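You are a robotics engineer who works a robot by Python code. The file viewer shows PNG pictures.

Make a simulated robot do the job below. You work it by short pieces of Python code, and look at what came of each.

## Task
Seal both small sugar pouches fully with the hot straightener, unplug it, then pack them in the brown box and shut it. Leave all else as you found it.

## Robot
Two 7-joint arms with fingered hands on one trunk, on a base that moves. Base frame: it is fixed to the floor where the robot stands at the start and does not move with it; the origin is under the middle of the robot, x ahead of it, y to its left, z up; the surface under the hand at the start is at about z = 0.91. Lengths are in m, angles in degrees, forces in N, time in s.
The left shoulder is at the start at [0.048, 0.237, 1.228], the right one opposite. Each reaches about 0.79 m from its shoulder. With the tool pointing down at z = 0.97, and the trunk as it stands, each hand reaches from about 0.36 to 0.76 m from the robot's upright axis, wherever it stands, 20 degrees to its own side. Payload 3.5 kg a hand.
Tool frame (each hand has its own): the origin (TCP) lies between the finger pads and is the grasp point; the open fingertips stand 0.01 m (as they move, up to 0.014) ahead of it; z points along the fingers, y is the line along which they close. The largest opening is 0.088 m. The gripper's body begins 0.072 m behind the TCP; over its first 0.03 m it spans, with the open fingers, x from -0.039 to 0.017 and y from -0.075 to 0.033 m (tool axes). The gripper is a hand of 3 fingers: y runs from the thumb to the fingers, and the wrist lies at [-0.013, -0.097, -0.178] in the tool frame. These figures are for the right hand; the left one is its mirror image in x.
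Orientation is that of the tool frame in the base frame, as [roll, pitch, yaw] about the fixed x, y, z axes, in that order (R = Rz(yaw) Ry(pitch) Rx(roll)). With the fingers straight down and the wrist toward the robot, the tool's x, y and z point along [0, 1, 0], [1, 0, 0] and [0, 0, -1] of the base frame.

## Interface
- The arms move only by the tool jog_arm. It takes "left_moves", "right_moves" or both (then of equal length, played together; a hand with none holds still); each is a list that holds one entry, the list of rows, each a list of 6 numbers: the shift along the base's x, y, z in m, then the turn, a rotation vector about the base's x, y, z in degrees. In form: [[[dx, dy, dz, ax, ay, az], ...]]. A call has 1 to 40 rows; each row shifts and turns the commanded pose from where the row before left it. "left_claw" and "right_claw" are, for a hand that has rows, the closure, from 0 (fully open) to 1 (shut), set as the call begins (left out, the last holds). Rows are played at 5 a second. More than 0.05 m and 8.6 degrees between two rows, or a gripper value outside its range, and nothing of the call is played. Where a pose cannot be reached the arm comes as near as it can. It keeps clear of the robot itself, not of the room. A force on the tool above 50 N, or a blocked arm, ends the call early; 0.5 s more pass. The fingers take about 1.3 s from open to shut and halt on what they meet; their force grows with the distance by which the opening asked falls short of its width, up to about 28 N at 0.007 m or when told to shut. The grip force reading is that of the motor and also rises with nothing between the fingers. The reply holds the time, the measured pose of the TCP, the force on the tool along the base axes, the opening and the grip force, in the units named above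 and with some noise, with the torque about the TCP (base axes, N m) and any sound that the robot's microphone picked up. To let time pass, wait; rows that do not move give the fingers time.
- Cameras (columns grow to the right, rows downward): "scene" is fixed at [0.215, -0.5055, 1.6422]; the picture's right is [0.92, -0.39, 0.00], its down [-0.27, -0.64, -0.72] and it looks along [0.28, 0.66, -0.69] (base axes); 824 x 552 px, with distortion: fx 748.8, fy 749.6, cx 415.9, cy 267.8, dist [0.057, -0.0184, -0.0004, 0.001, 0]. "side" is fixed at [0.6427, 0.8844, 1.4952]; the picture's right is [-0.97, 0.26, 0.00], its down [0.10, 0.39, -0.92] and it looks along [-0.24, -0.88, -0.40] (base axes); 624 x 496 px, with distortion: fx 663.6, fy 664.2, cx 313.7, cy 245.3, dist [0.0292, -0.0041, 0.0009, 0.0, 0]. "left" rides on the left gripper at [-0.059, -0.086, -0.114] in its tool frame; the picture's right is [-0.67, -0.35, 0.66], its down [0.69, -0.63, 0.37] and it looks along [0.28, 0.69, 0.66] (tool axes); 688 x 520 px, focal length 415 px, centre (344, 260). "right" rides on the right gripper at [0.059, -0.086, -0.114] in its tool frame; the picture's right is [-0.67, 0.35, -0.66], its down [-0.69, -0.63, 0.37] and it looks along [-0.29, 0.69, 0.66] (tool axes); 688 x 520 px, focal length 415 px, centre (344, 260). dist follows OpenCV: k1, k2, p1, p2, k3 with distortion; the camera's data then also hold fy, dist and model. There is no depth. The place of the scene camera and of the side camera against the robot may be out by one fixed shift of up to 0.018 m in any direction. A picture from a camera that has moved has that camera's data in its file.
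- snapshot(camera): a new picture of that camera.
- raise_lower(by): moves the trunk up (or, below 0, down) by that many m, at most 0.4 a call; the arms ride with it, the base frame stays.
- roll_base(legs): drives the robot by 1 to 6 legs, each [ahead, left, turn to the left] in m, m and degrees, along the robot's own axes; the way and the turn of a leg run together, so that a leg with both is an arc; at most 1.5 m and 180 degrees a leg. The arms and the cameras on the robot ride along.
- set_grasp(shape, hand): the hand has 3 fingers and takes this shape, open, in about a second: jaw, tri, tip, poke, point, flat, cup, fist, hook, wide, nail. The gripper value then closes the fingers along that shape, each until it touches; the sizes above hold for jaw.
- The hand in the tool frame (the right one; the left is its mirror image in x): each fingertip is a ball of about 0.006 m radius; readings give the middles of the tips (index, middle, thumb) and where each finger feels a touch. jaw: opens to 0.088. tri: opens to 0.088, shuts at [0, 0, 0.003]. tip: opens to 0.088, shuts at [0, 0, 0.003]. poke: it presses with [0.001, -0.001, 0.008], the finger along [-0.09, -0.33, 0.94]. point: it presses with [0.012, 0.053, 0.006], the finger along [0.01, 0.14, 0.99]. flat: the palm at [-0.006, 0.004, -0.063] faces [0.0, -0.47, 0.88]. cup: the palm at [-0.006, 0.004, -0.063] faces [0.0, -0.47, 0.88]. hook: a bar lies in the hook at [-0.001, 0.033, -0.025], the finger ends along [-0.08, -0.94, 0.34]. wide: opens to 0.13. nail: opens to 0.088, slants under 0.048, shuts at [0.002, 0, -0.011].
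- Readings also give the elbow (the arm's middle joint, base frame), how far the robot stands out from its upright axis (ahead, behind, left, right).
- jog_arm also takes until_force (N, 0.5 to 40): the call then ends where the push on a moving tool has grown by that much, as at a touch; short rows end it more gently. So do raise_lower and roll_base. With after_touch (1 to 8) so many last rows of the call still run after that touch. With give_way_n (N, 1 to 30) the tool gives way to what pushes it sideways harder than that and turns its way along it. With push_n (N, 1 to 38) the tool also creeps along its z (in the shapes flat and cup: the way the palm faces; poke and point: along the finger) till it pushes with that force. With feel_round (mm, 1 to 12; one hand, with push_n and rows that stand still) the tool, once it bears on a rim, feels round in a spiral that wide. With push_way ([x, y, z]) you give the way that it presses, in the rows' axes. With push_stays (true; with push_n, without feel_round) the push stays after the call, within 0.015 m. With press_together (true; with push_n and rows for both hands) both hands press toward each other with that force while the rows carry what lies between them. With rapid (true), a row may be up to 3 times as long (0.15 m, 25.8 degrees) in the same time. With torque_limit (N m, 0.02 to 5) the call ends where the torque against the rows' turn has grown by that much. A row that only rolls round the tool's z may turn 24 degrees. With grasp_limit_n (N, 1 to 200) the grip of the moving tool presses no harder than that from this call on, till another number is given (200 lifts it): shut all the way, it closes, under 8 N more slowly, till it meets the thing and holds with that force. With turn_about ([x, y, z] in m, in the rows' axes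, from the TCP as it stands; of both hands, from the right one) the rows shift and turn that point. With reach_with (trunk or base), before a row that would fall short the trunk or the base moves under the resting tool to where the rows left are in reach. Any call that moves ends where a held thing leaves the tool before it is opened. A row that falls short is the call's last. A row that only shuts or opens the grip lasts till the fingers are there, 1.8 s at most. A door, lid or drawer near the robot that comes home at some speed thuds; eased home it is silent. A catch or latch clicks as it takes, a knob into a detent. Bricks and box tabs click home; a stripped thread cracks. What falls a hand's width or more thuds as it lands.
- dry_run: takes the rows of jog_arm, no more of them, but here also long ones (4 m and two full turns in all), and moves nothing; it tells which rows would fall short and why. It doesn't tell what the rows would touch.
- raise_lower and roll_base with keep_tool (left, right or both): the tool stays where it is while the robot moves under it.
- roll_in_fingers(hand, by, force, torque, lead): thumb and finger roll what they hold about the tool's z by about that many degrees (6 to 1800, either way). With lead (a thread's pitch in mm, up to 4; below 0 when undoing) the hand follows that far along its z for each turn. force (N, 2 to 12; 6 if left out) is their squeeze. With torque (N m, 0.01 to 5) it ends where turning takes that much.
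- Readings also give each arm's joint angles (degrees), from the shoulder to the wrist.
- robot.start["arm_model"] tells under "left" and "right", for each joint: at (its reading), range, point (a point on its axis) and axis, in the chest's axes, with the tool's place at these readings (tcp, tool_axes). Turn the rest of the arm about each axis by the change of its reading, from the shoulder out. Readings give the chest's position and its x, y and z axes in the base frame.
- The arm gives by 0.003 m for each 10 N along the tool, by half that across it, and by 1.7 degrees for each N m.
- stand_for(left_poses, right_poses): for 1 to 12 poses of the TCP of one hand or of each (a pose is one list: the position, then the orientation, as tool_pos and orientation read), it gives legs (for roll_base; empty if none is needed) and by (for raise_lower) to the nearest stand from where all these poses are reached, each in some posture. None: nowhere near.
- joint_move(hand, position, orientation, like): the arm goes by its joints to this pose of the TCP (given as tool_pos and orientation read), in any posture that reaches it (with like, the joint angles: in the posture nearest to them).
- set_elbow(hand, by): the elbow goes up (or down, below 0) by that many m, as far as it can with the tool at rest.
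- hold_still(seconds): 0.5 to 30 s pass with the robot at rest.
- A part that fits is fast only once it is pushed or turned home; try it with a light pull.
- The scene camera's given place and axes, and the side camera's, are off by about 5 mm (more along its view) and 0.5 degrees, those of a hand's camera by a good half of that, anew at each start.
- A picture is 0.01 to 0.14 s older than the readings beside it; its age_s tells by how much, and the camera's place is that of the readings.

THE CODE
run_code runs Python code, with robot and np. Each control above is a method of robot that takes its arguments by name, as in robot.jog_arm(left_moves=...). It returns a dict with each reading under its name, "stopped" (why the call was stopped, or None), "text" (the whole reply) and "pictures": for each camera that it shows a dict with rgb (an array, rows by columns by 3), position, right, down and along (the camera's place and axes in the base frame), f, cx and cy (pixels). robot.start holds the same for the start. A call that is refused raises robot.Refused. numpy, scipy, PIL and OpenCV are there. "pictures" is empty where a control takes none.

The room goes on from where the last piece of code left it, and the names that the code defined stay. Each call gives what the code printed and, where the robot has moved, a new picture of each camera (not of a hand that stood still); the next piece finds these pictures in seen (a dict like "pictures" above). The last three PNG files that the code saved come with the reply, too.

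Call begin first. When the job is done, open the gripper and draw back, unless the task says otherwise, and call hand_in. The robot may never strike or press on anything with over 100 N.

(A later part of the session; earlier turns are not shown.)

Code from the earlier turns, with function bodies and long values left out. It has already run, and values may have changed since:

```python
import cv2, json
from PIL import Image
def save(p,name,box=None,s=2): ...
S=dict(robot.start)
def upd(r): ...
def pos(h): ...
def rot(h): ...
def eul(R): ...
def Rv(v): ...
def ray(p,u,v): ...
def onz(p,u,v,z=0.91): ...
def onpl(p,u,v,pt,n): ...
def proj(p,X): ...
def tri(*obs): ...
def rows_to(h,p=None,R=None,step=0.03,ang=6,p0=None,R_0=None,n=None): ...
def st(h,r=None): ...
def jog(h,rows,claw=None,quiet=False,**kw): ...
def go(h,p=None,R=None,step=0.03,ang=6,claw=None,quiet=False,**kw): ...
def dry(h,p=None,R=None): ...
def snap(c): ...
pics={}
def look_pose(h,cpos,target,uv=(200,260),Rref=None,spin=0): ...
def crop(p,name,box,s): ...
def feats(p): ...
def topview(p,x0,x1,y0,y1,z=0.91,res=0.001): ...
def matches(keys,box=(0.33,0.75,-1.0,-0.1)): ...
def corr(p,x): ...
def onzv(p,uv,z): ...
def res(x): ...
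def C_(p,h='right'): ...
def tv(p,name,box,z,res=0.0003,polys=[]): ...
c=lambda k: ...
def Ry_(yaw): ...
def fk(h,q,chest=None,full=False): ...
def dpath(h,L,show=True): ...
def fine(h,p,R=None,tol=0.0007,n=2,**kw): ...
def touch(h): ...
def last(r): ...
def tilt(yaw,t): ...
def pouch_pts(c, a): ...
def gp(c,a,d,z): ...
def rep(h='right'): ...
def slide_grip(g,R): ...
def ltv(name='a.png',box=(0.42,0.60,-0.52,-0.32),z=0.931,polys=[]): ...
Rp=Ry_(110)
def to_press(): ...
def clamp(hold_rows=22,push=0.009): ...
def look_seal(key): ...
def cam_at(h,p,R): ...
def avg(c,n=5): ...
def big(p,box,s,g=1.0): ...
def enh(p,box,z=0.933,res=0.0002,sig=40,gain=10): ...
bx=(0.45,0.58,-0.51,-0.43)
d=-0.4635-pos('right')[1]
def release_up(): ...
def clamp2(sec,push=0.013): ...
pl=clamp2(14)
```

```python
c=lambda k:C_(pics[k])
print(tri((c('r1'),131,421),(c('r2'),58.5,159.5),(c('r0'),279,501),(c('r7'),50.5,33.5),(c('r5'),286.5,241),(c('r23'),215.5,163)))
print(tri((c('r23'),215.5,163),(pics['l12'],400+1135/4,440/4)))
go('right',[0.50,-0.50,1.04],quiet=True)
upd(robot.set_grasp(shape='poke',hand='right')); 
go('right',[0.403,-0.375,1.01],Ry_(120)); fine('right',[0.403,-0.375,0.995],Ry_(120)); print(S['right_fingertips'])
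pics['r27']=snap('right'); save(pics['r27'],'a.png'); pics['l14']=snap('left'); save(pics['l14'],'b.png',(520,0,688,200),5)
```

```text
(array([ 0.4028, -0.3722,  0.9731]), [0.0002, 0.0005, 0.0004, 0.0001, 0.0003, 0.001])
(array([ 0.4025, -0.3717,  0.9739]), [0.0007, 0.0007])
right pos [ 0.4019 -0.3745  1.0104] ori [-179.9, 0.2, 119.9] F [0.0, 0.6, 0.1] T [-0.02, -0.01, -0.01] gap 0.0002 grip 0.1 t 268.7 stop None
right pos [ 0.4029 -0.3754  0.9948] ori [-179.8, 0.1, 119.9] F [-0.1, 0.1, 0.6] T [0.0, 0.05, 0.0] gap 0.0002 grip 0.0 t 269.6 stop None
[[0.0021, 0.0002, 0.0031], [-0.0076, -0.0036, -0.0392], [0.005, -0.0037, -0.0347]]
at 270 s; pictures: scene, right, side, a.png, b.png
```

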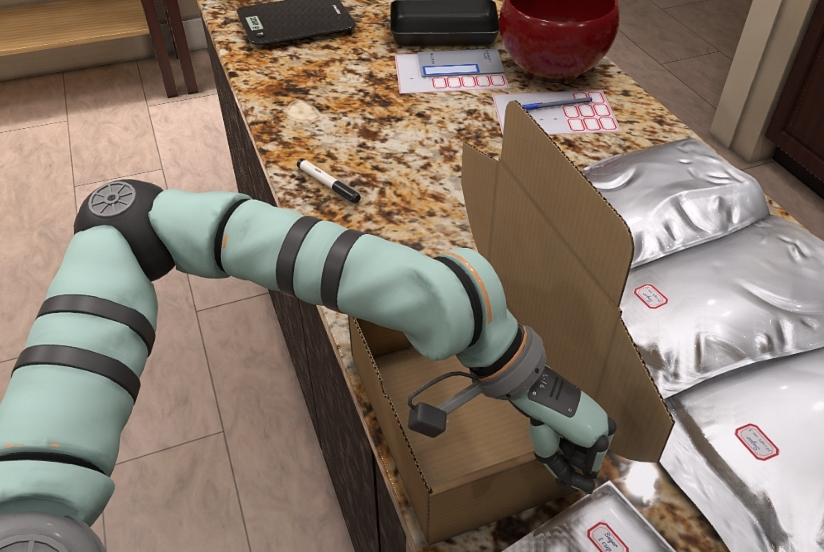

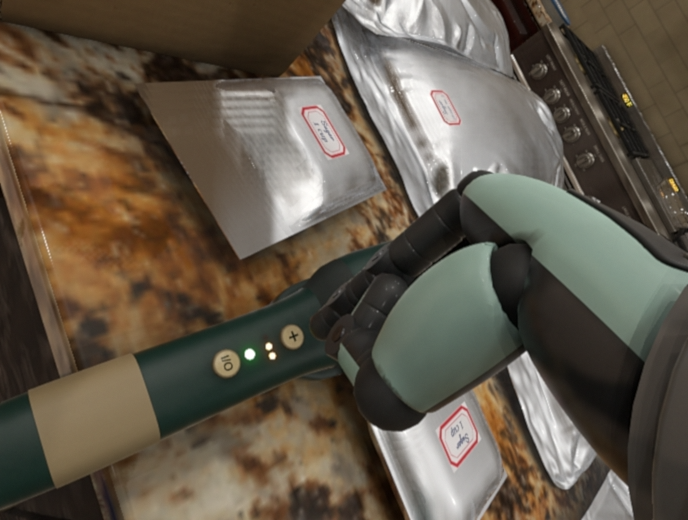

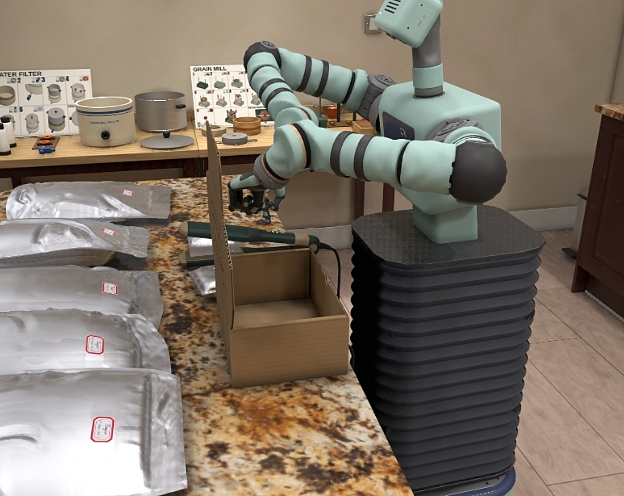

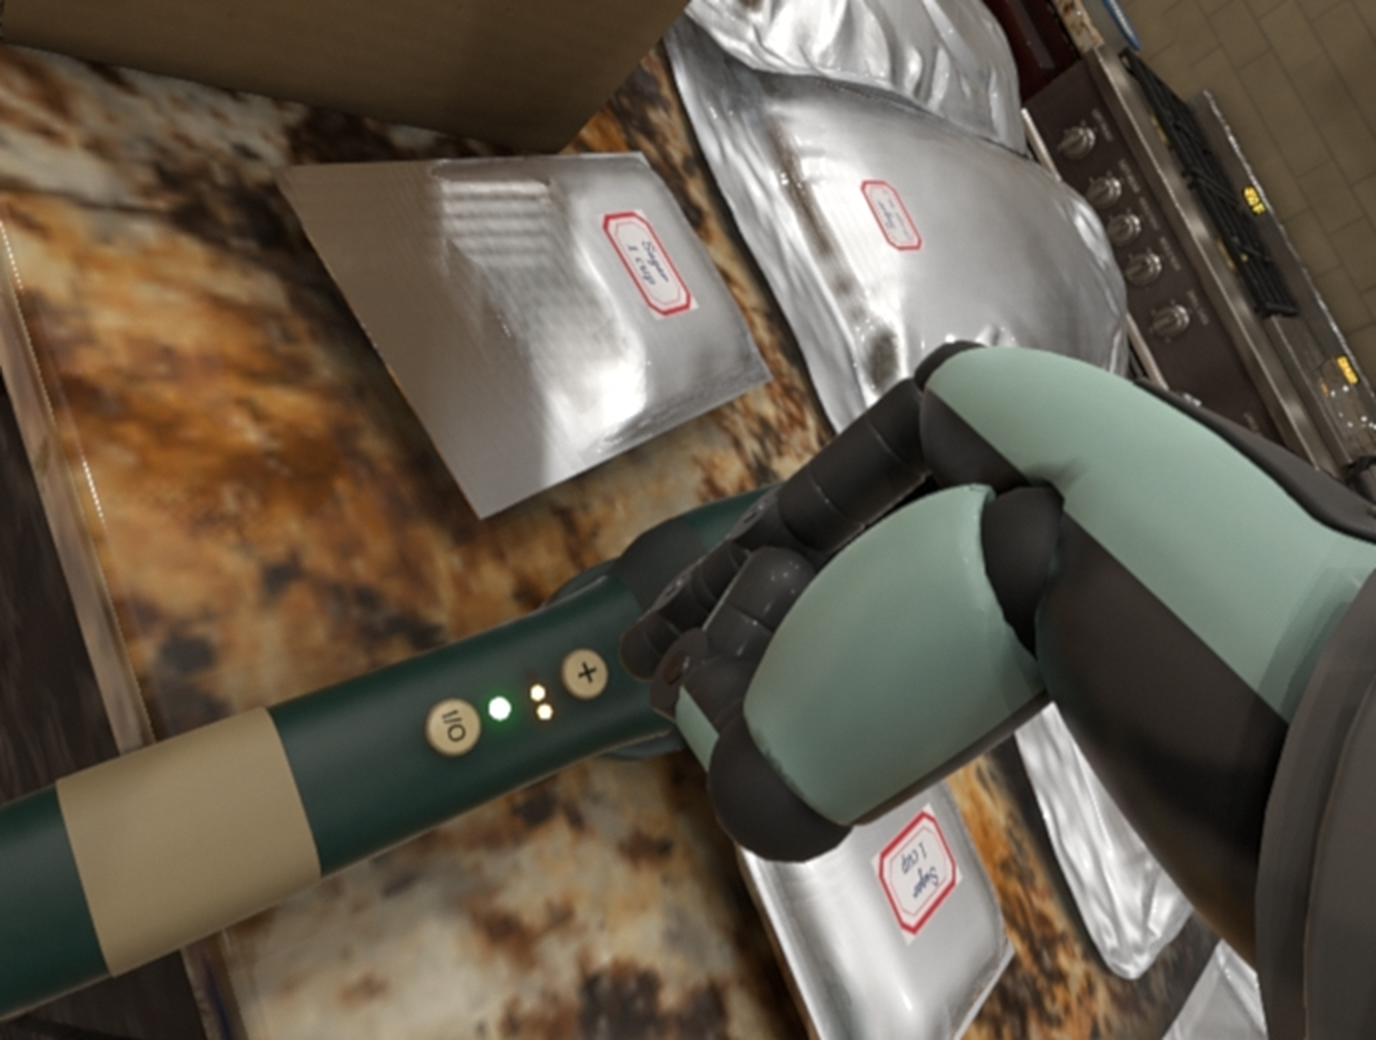

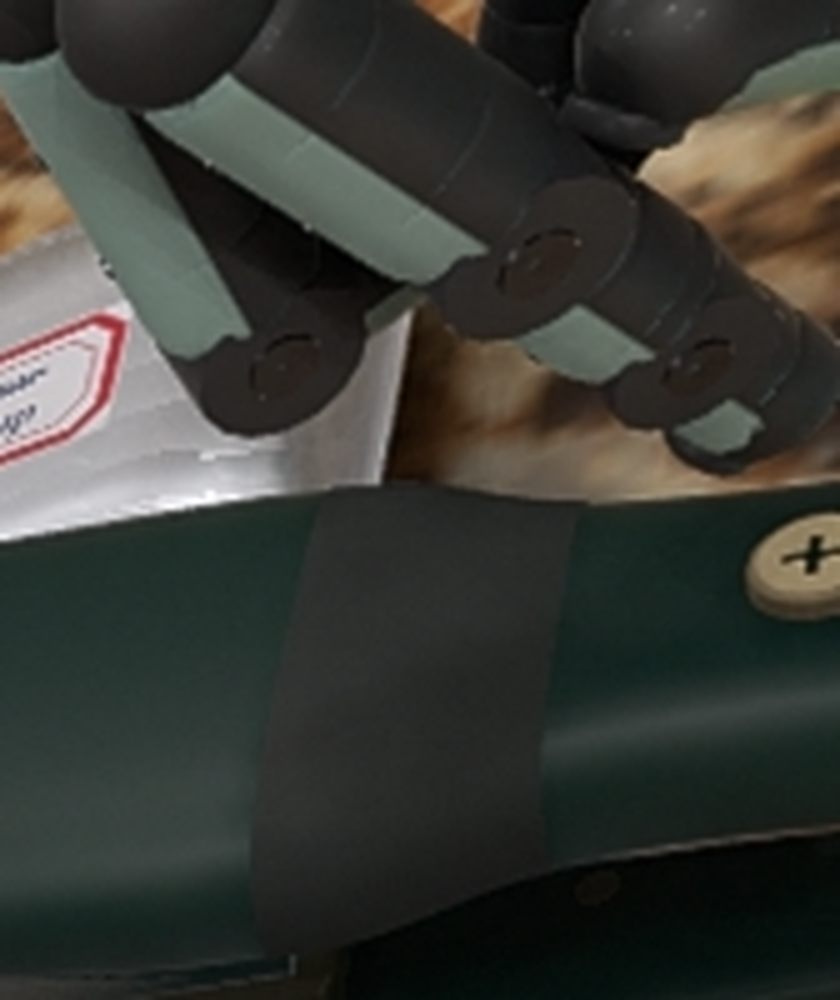

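```python
def extra(r): return [l for l in r['text'].split('\n') if not l.startswith(('left_','right_','chest','trunk','robot x','stands','right joints','left joints'))]
fine('right',[0.404,-0.3738,0.988],Ry_(120),n=1)
r=jog('right',[[0.0003,0,-0.002,0,0,0]]*9+[[0,0,0.006,0,0,0]]*3,until_force=3.5,after_touch=3); print(extra(r))
pics['r28']=snap('right'); save(pics['r28'],'a.png',(180,260,400,420),5)
```

```text
right pos [ 0.4035 -0.3731  0.9871] ori [179.9, -0.1, 120.4] F [-0.1, -0.2, 0.5] T [0.01, 0.0, 0.05] gap 0.0002 grip 0.1 t 270.2 stop None
right pos [ 0.4046 -0.3744  0.996 ] ori [179.9, -0.1, 120.4] F [0.1, 0.1, -0.5] T [-0.01, 0.01, 0.03] gap 0.0002 grip 0.0 t 273.4 stop None
['clock: 273.4', 'a touch in row 8; it went on from row 10', 'heard: click']
at 273 s; pictures: scene, side, a.png
```

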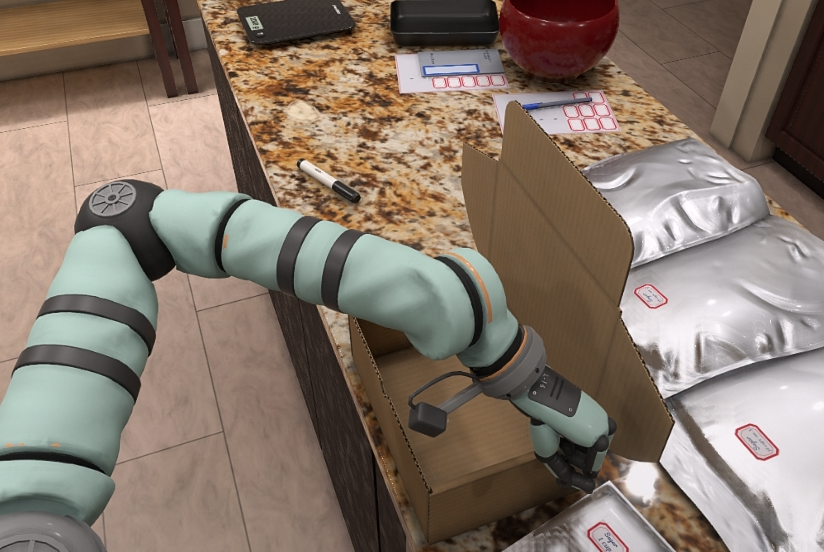

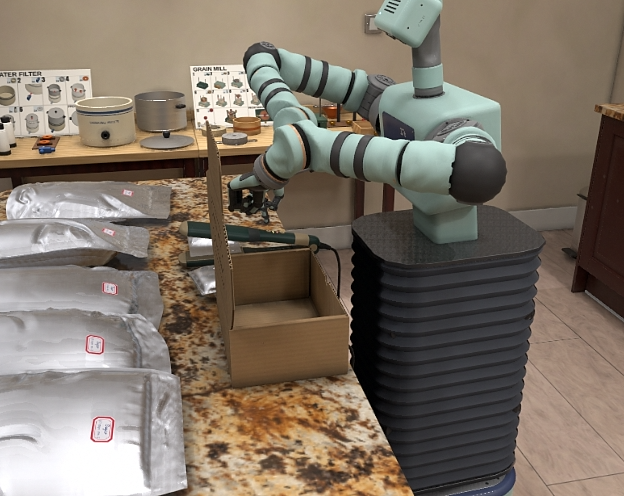

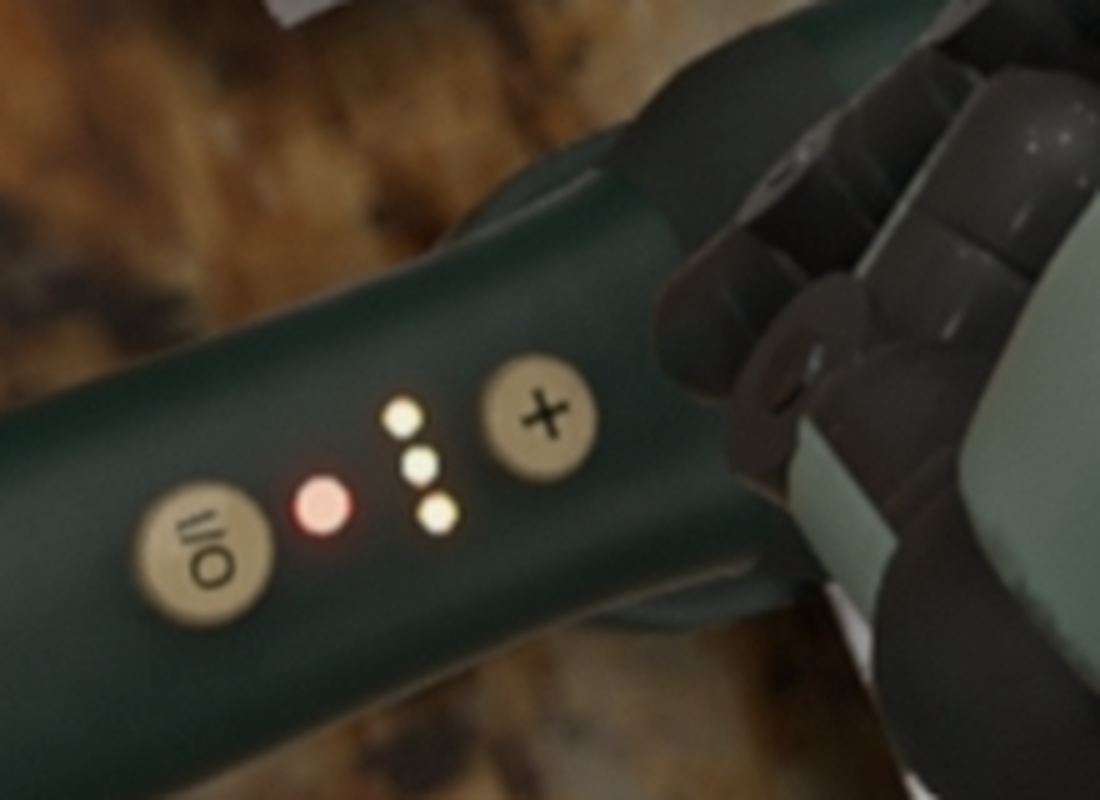

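```python
for i in range(15):
    r=upd(robot.hold_still(seconds=3)); p_=snap('right'); a=p_['rgb'][352:370,236:254].reshape(-1,3).mean(0); print(S['clock'],a,extra(r)[1:])
    if a[1]>a[0]: break
save(p_,'a.png',(180,260,400,420),4)
```

```text
276.4 [ 96.1142 116.8488  96.6574] []
at 276 s; pictures: scene, side, a.png
```

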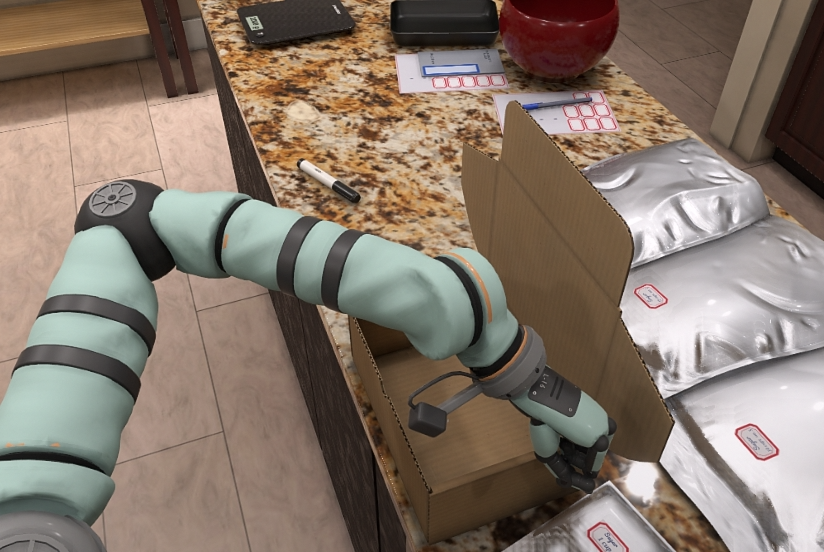

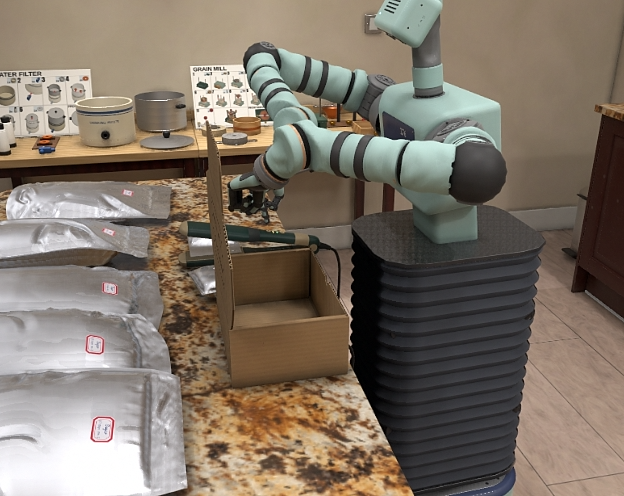

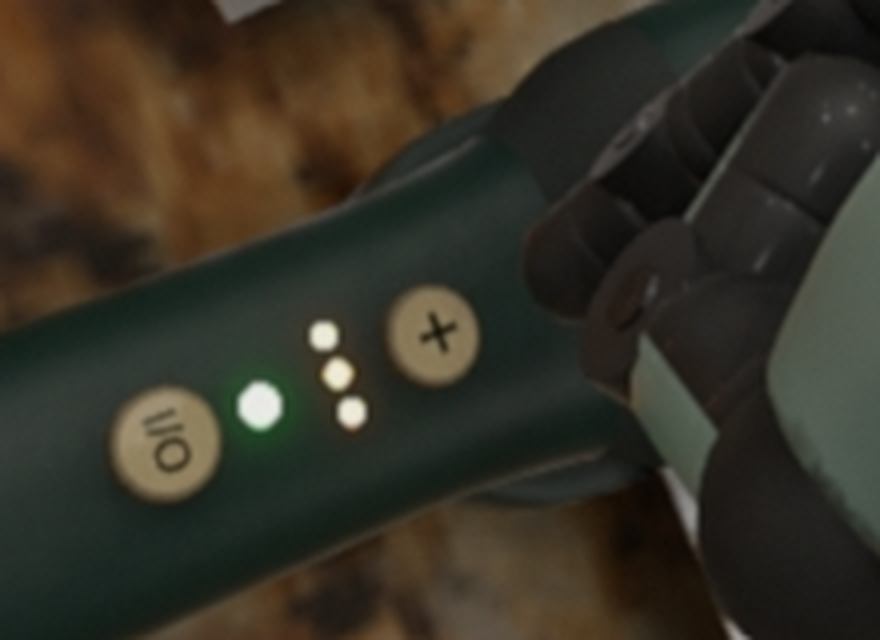

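```python
go('right',[0.43,-0.40,1.05],Rp,quiet=True)
upd(robot.set_grasp(shape='jaw',hand='right')); jog('right',[[0]*6]*3,claw=1.0,grasp_limit_n=10,quiet=True)
to_press(); pl=clamp2(3,0.011); look_seal('r29')
```

```text
right pos [ 0.5138 -0.3776  1.0131] ori [180.0, 0.1, 109.7] F [1.3, -0.9, 0.1] T [0.01, 0.02, 0.02] gap 0.0001 grip 9.7 t 287.3 stop None
right pos [ 0.5207 -0.3768  0.9601] ori [179.9, 0.2, 109.7] F [0.0, -0.4, 3.5] T [0.02, -0.01, 0.0] gap 0.0001 grip 9.8 t 290.3 stop stopped in row 5 (right hand): the force on the tool changed by as much as was asked; the commanded pose now lies on the row's line, as far along as the tool got
right pos [ 0.5204 -0.3771  0.9599] ori [179.1, -0.1, 109.5] F [2.4, -0.6, 26.6] T [0.07, -0.08, -0.01] gap 0.0001 grip 10.3 t 291.1 stop None
[1.77, -0.95, 26.31] ['clock: 292.6']
right pos [ 0.5141 -0.3788  1.0196] ori [179.8, 0.1, 109.8] F [0.4, -0.4, 0.1] T [0.01, -0.04, 0.0] gap 0.0001 grip 9.4 t 294.3 stop None
clamped about 2.8
right pos [ 0.5316 -0.5145  0.9819] ori [177.3, -7.7, 142.2] F [-0.1, -0.2, -0.7] T [0.0, -0.02, 0.02] gap 0.0001 grip 10.2 t 297.6 stop None
at 298 s; pictures: scene, right, side, b.png, a.png
```

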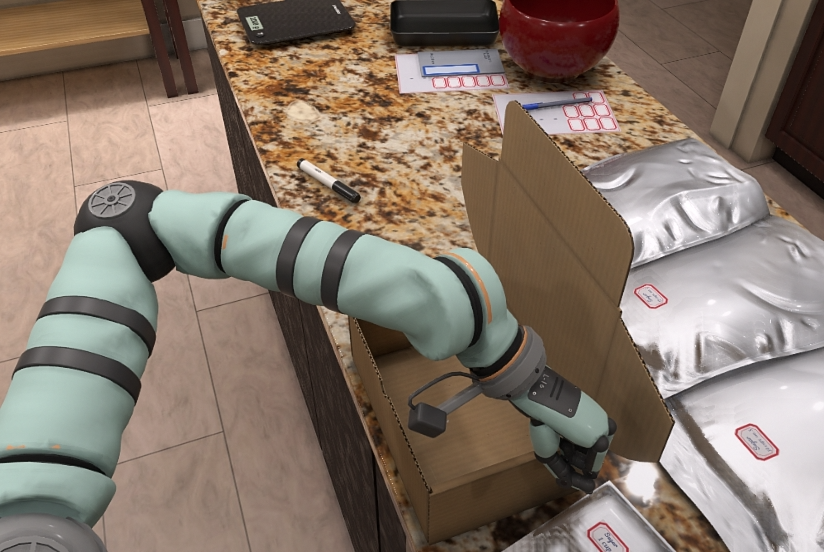

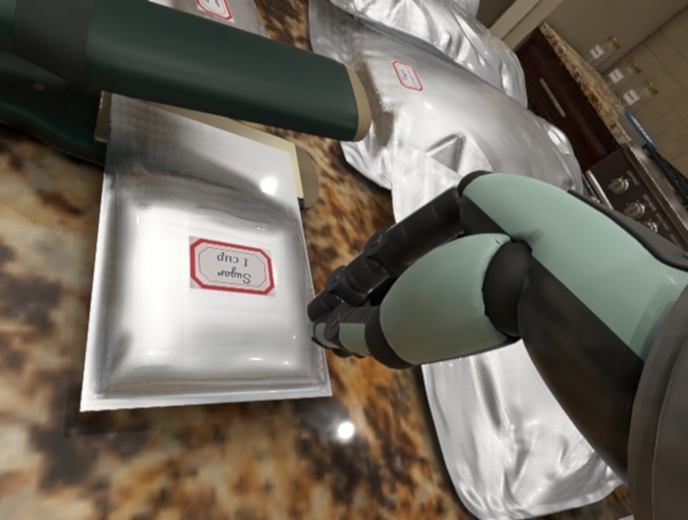

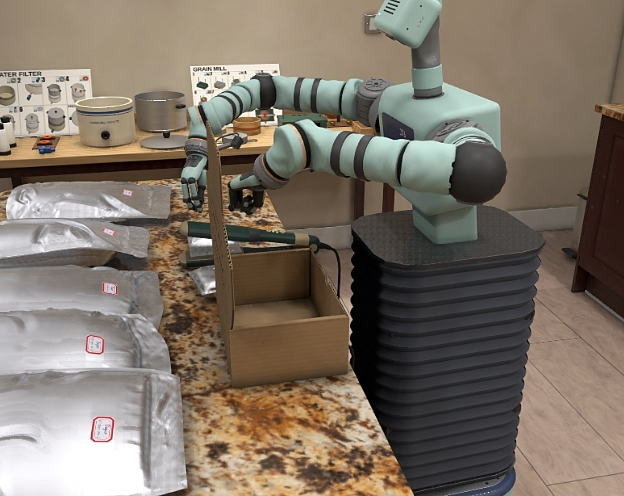

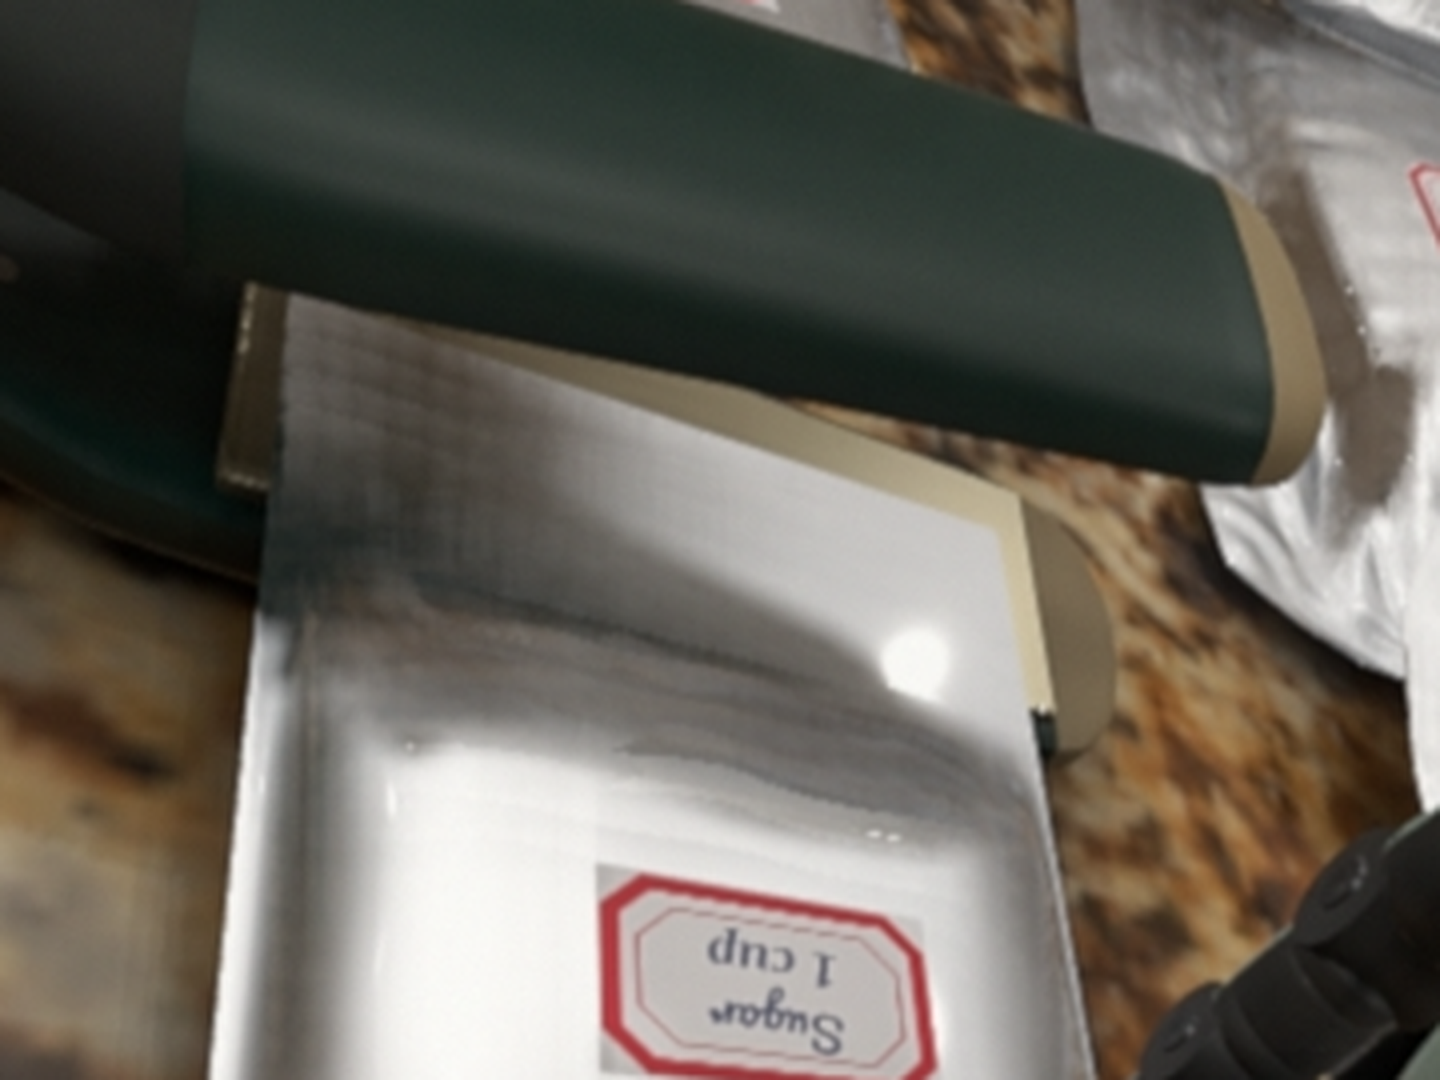

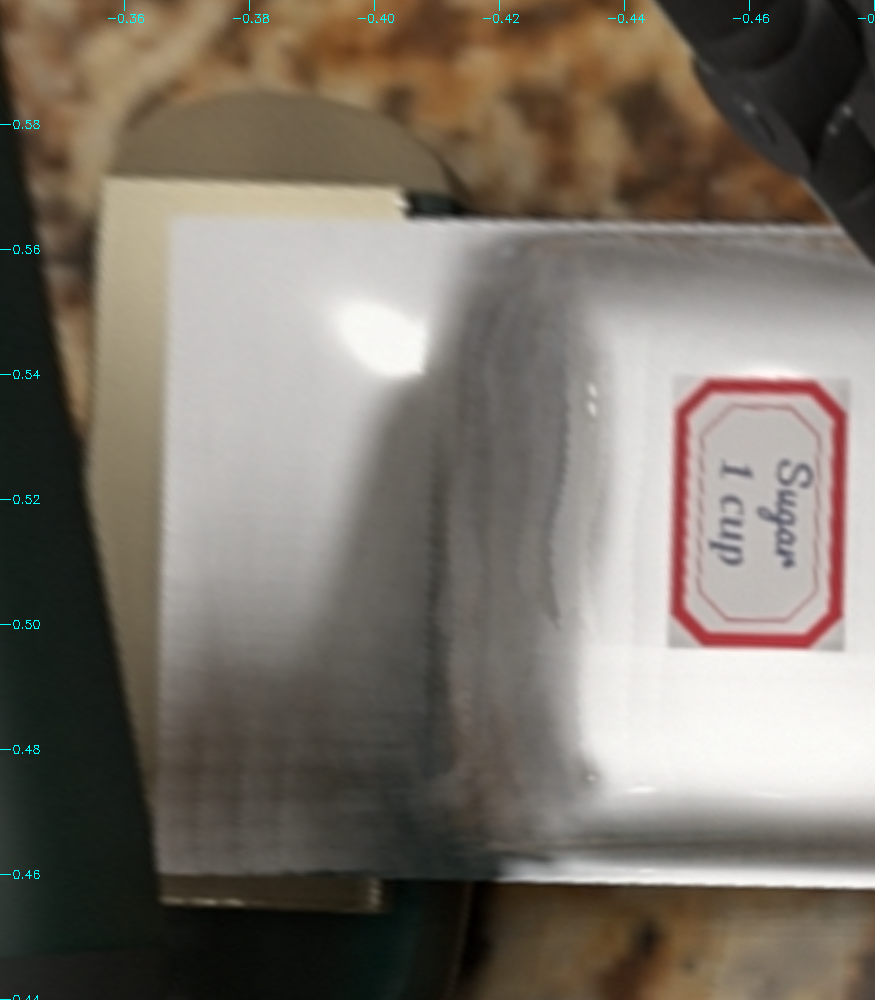

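```python
to_press(); pl=clamp2(8,0.015); look_seal('r30'); crop(pl,'c.png',(400,60,688,260),5)
```

```text
right pos [ 0.5114 -0.3758  1.0131] ori [179.9, 0.2, 110.2] F [0.4, -0.7, -0.5] T [-0.01, 0.0, 0.0] gap 0.0001 grip 9.9 t 300.7 stop None
right pos [ 0.5189 -0.3757  0.9608] ori [179.8, 0.2, 110.2] F [1.1, 0.3, 3.4] T [0.04, 0.01, 0.03] gap 0.0001 grip 10.7 t 303.8 stop stopped in row 5 (right hand): the force on the tool changed by as much as was asked; the commanded pose now lies on the row's line, as far along as the tool got
right pos [ 0.5188 -0.3749  0.9599] ori [179.0, -0.3, 110.1] F [0.8, 0.2, 32.8] T [0.09, -0.07, -0.01] gap 0.0001 grip 10.7 t 304.6 stop None
[0.49, 0.05, 32.05] ['clock: 311.1']
right pos [ 0.5113 -0.3761  1.0168] ori [179.9, -0.2, 110.1] F [0.2, 0.0, -0.1] T [-0.03, 0.01, -0.03] gap 0.0001 grip 10.1 t 312.7 stop None
clamped about 7.699999999999977
right pos [ 0.5262 -0.5151  0.9829] ori [177.5, -7.4, 142.2] F [0.8, 0.4, -1.3] T [0.02, -0.03, -0.02] gap 0.0001 grip 9.5 t 316.0 stop None
at 316 s; pictures: scene, right, side, b.png, a.png, c.png
```

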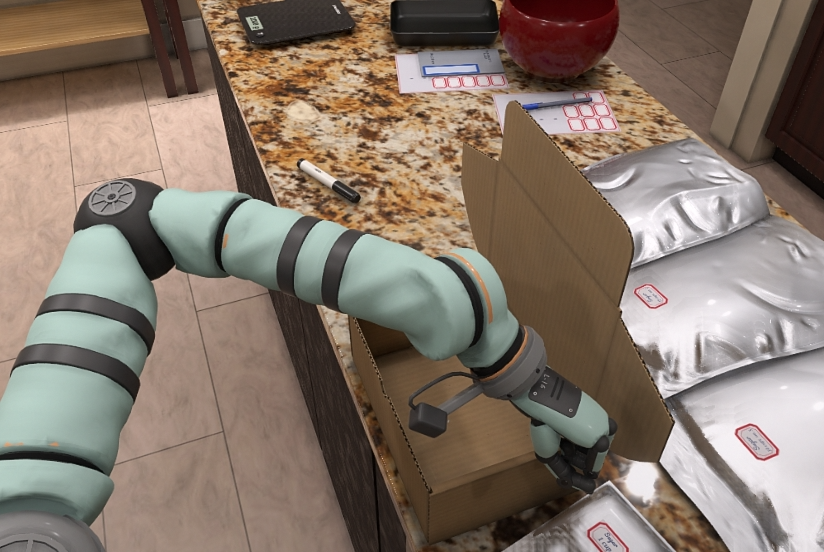

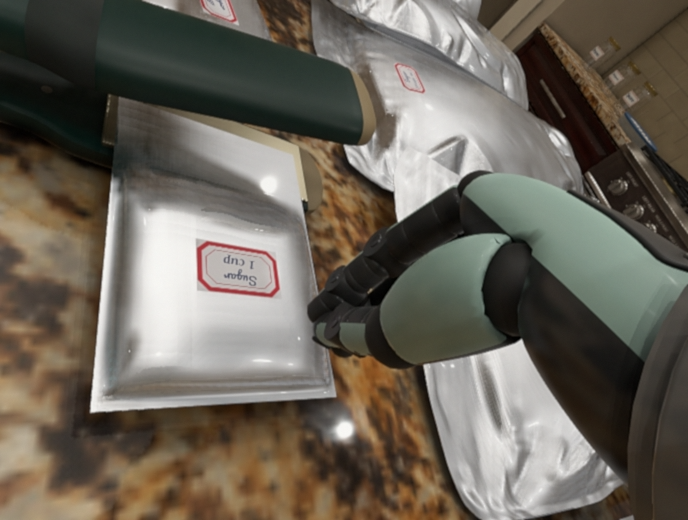

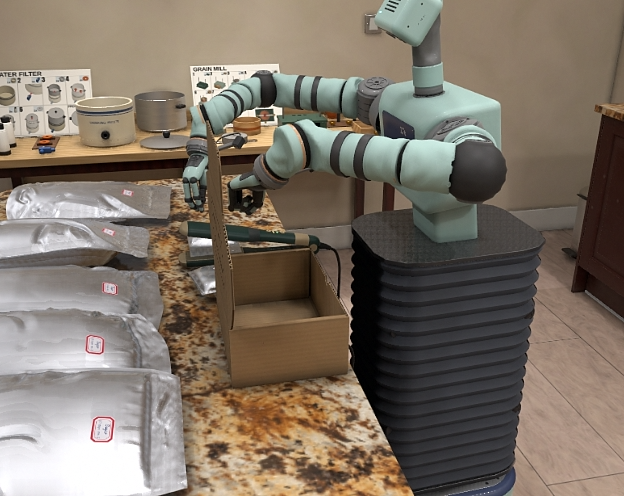

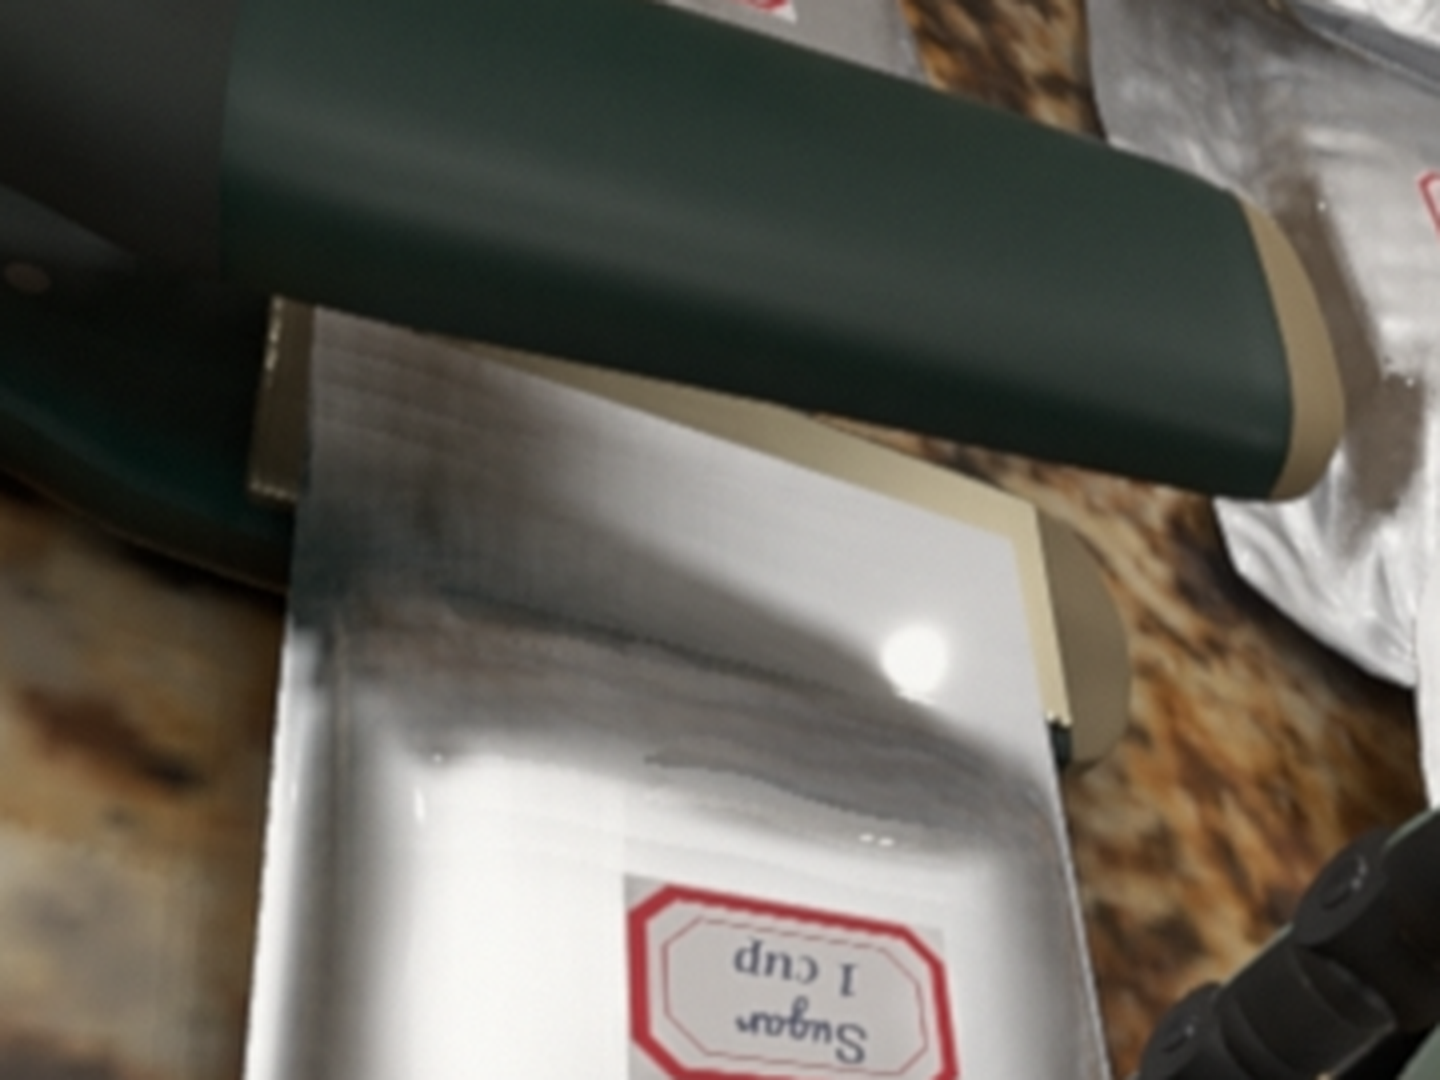

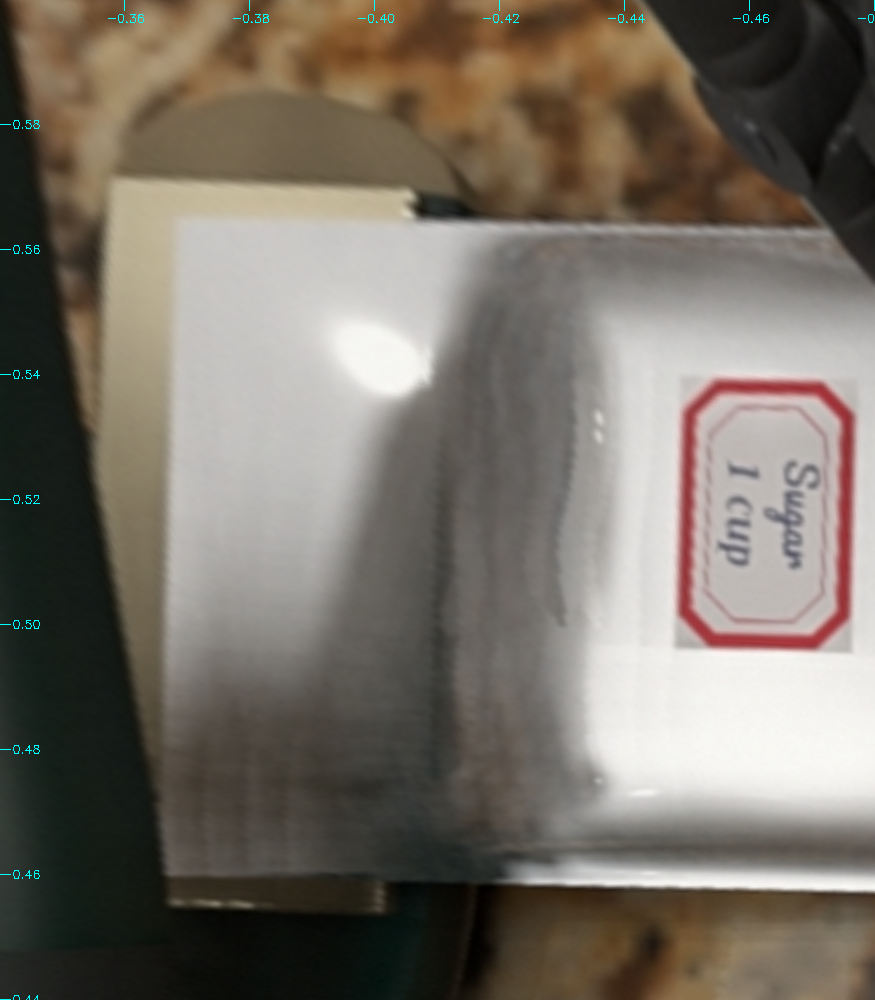

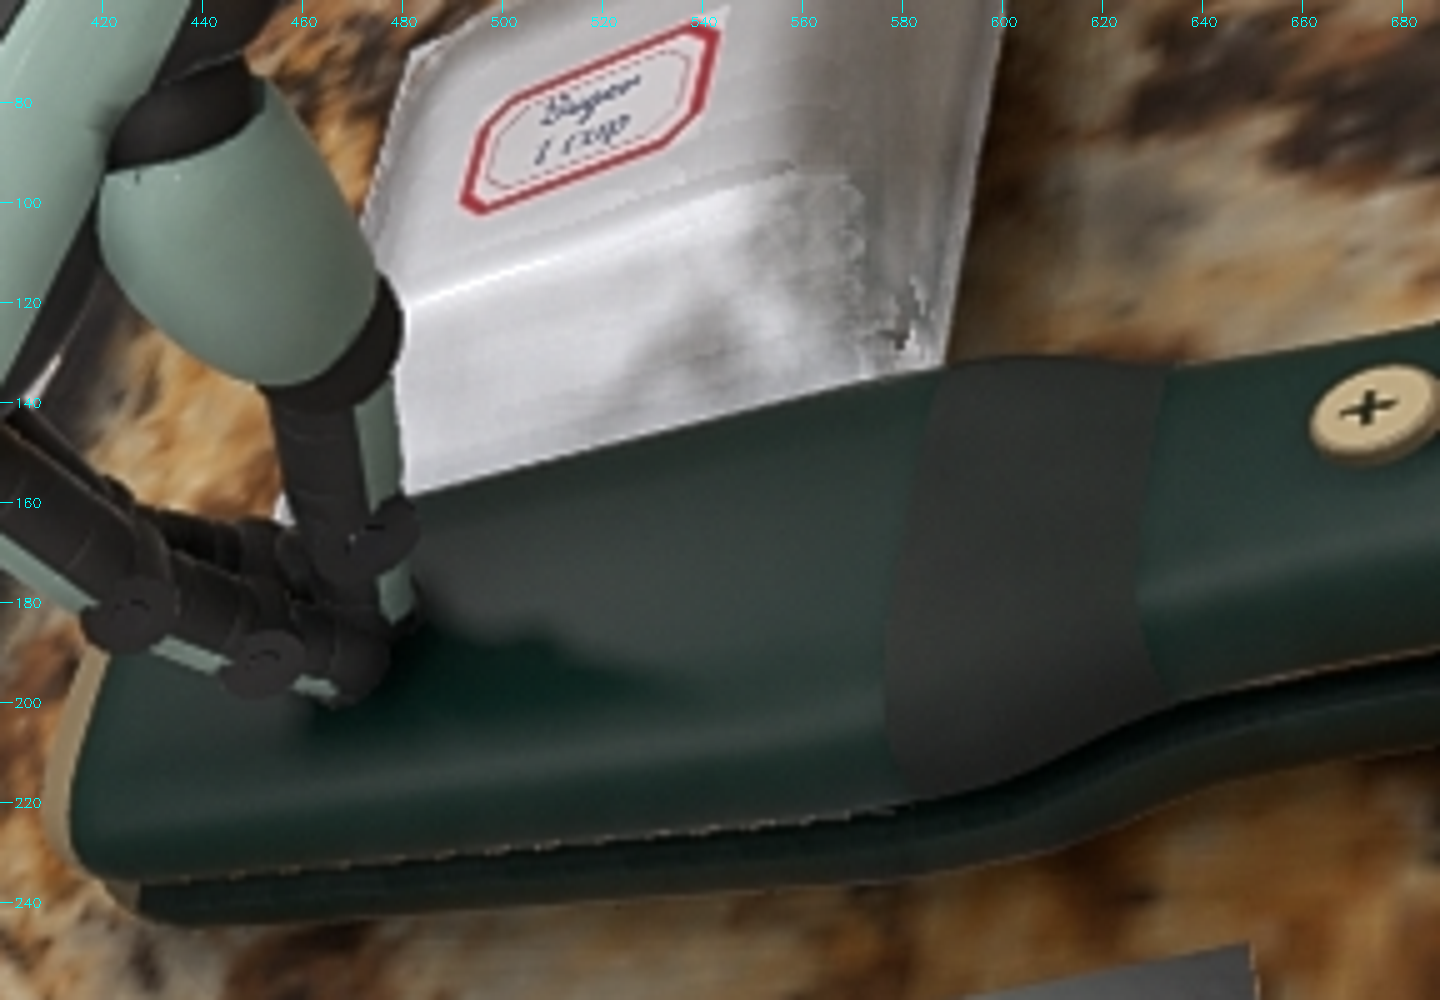

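```python
pics['lcl3']=pl; pics['lop3']=snap('left')
go('right',[0.512,-0.50,1.03],tilt(88,-2),quiet=True)
upd(robot.set_grasp(shape='wide',hand='right'))
go('right',[0.5118,-0.465,1.0],tilt(88,-2),claw=0.0)
slide_grip([0.5118,-0.465,0.922],tilt(88,-2))
go('right',[0.510,-0.539,0.922],tilt(88,-2),step=0.008)
pics['r31']=avg('right')
release_up(); to_press(); pics['lcl_empty']=clamp2(2,0.015)
b=(400,170,620,255)
Image.fromarray(np.vstack([big(pics['lcl3'],b,6,0.6),big(pics['lcl_empty'],b,6,0.6)])).save('a.png')
b=(460,0,640,140)
Image.fromarray(np.hstack([big(pics['lcl3'],b,4),big(pics['lop3'],b,4)])).save('b.png')
```

```text
right pos [ 0.5117 -0.4649  1.0007] ori [178.3, 0.6, 88.1] F [-0.1, 0.9, 0.6] T [0.03, 0.02, -0.02] gap 0.1292 grip 0.1 t 320.3 stop None
right pos [ 0.5128 -0.4654  0.9441] ori [177.6, -0.2, 88.1] F [-0.7, -0.7, -0.1] T [0.02, -0.02, 0.01] gap 0.1292 grip 0.0 t 322.1 stop None
right pos [ 0.5118 -0.4651  0.9232] ori [178.3, 0.2, 88.0] F [-0.3, -0.2, 0.3] T [-0.01, -0.01, 0.0] gap 0.1292 grip 0.0 t 323.3 stop None
right pos [ 0.511  -0.4651  0.9236] ori [178.1, 0.1, 87.9] F [-0.7, -0.5, 1.0] T [0.02, -0.06, 0.0] gap 0.1005 grip 7.3 t 327.9 stop None
    [-0.78, -0.08, 1.59] [[0.0065, 0.0571, -0.002], [-0.0106, 0.0556, 0.0006], [-0.0005, -0.0589, -0.0029]] [[0.0064, 0.0522, -0.0072], [-0.0103, 0.0529, -0.006], [-0.0006, -0.0524, -0.0106]]
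right pos [ 0.51   -0.5389  0.9234] ori [178.3, 0.1, 88.1] F [0.7, 2.5, 2.5] T [0.02, 0.04, -0.05] gap 0.102 grip 7.8 t 330.2 stop None
right pos [ 0.51   -0.5371  1.0362] ori [178.3, 0.1, 88.1] F [-0.2, -0.3, -0.5] T [-0.02, -0.03, 0.02] gap 0.1271 grip 0.0 t 334.0 stop None
right pos [ 0.5126 -0.3772  1.0118] ori [179.9, 0.0, 109.9] F [0.0, -0.5, -0.2] T [0.0, -0.01, 0.0] gap 0.0 grip 9.9 t 342.2 stop None
right pos [ 0.5207 -0.376   0.9587] ori [179.8, -0.1, 110.1] F [0.2, 0.0, 3.2] T [0.05, 0.02, -0.03] gap 0.0 grip 9.8 t 345.2 stop stopped in row 6 (right hand): the force on the tool changed by as much as was asked; the commanded pose now lies on the row's line, as far along as the tool got
right pos [ 0.5205 -0.3757  0.9583] ori [179.2, -0.1, 109.9] F [0.1, -2.4, 35.9] T [0.0, 0.03, -0.06] gap 0.0 grip 10.0 t 346.0 stop None
[-0.55, -2.46, 35.4] ['clock: 346.5']
right pos [ 0.5156 -0.3769  1.0155] ori [179.9, -0.1, 109.9] F [-0.5, -0.3, 0.6] T [-0.01, 0.01, 0.02] gap 0.0 grip 9.8 t 348.1 stop None
clamped about 1.7000000000000342
at 348 s; pictures: scene, right, side, a.png, b.png
```

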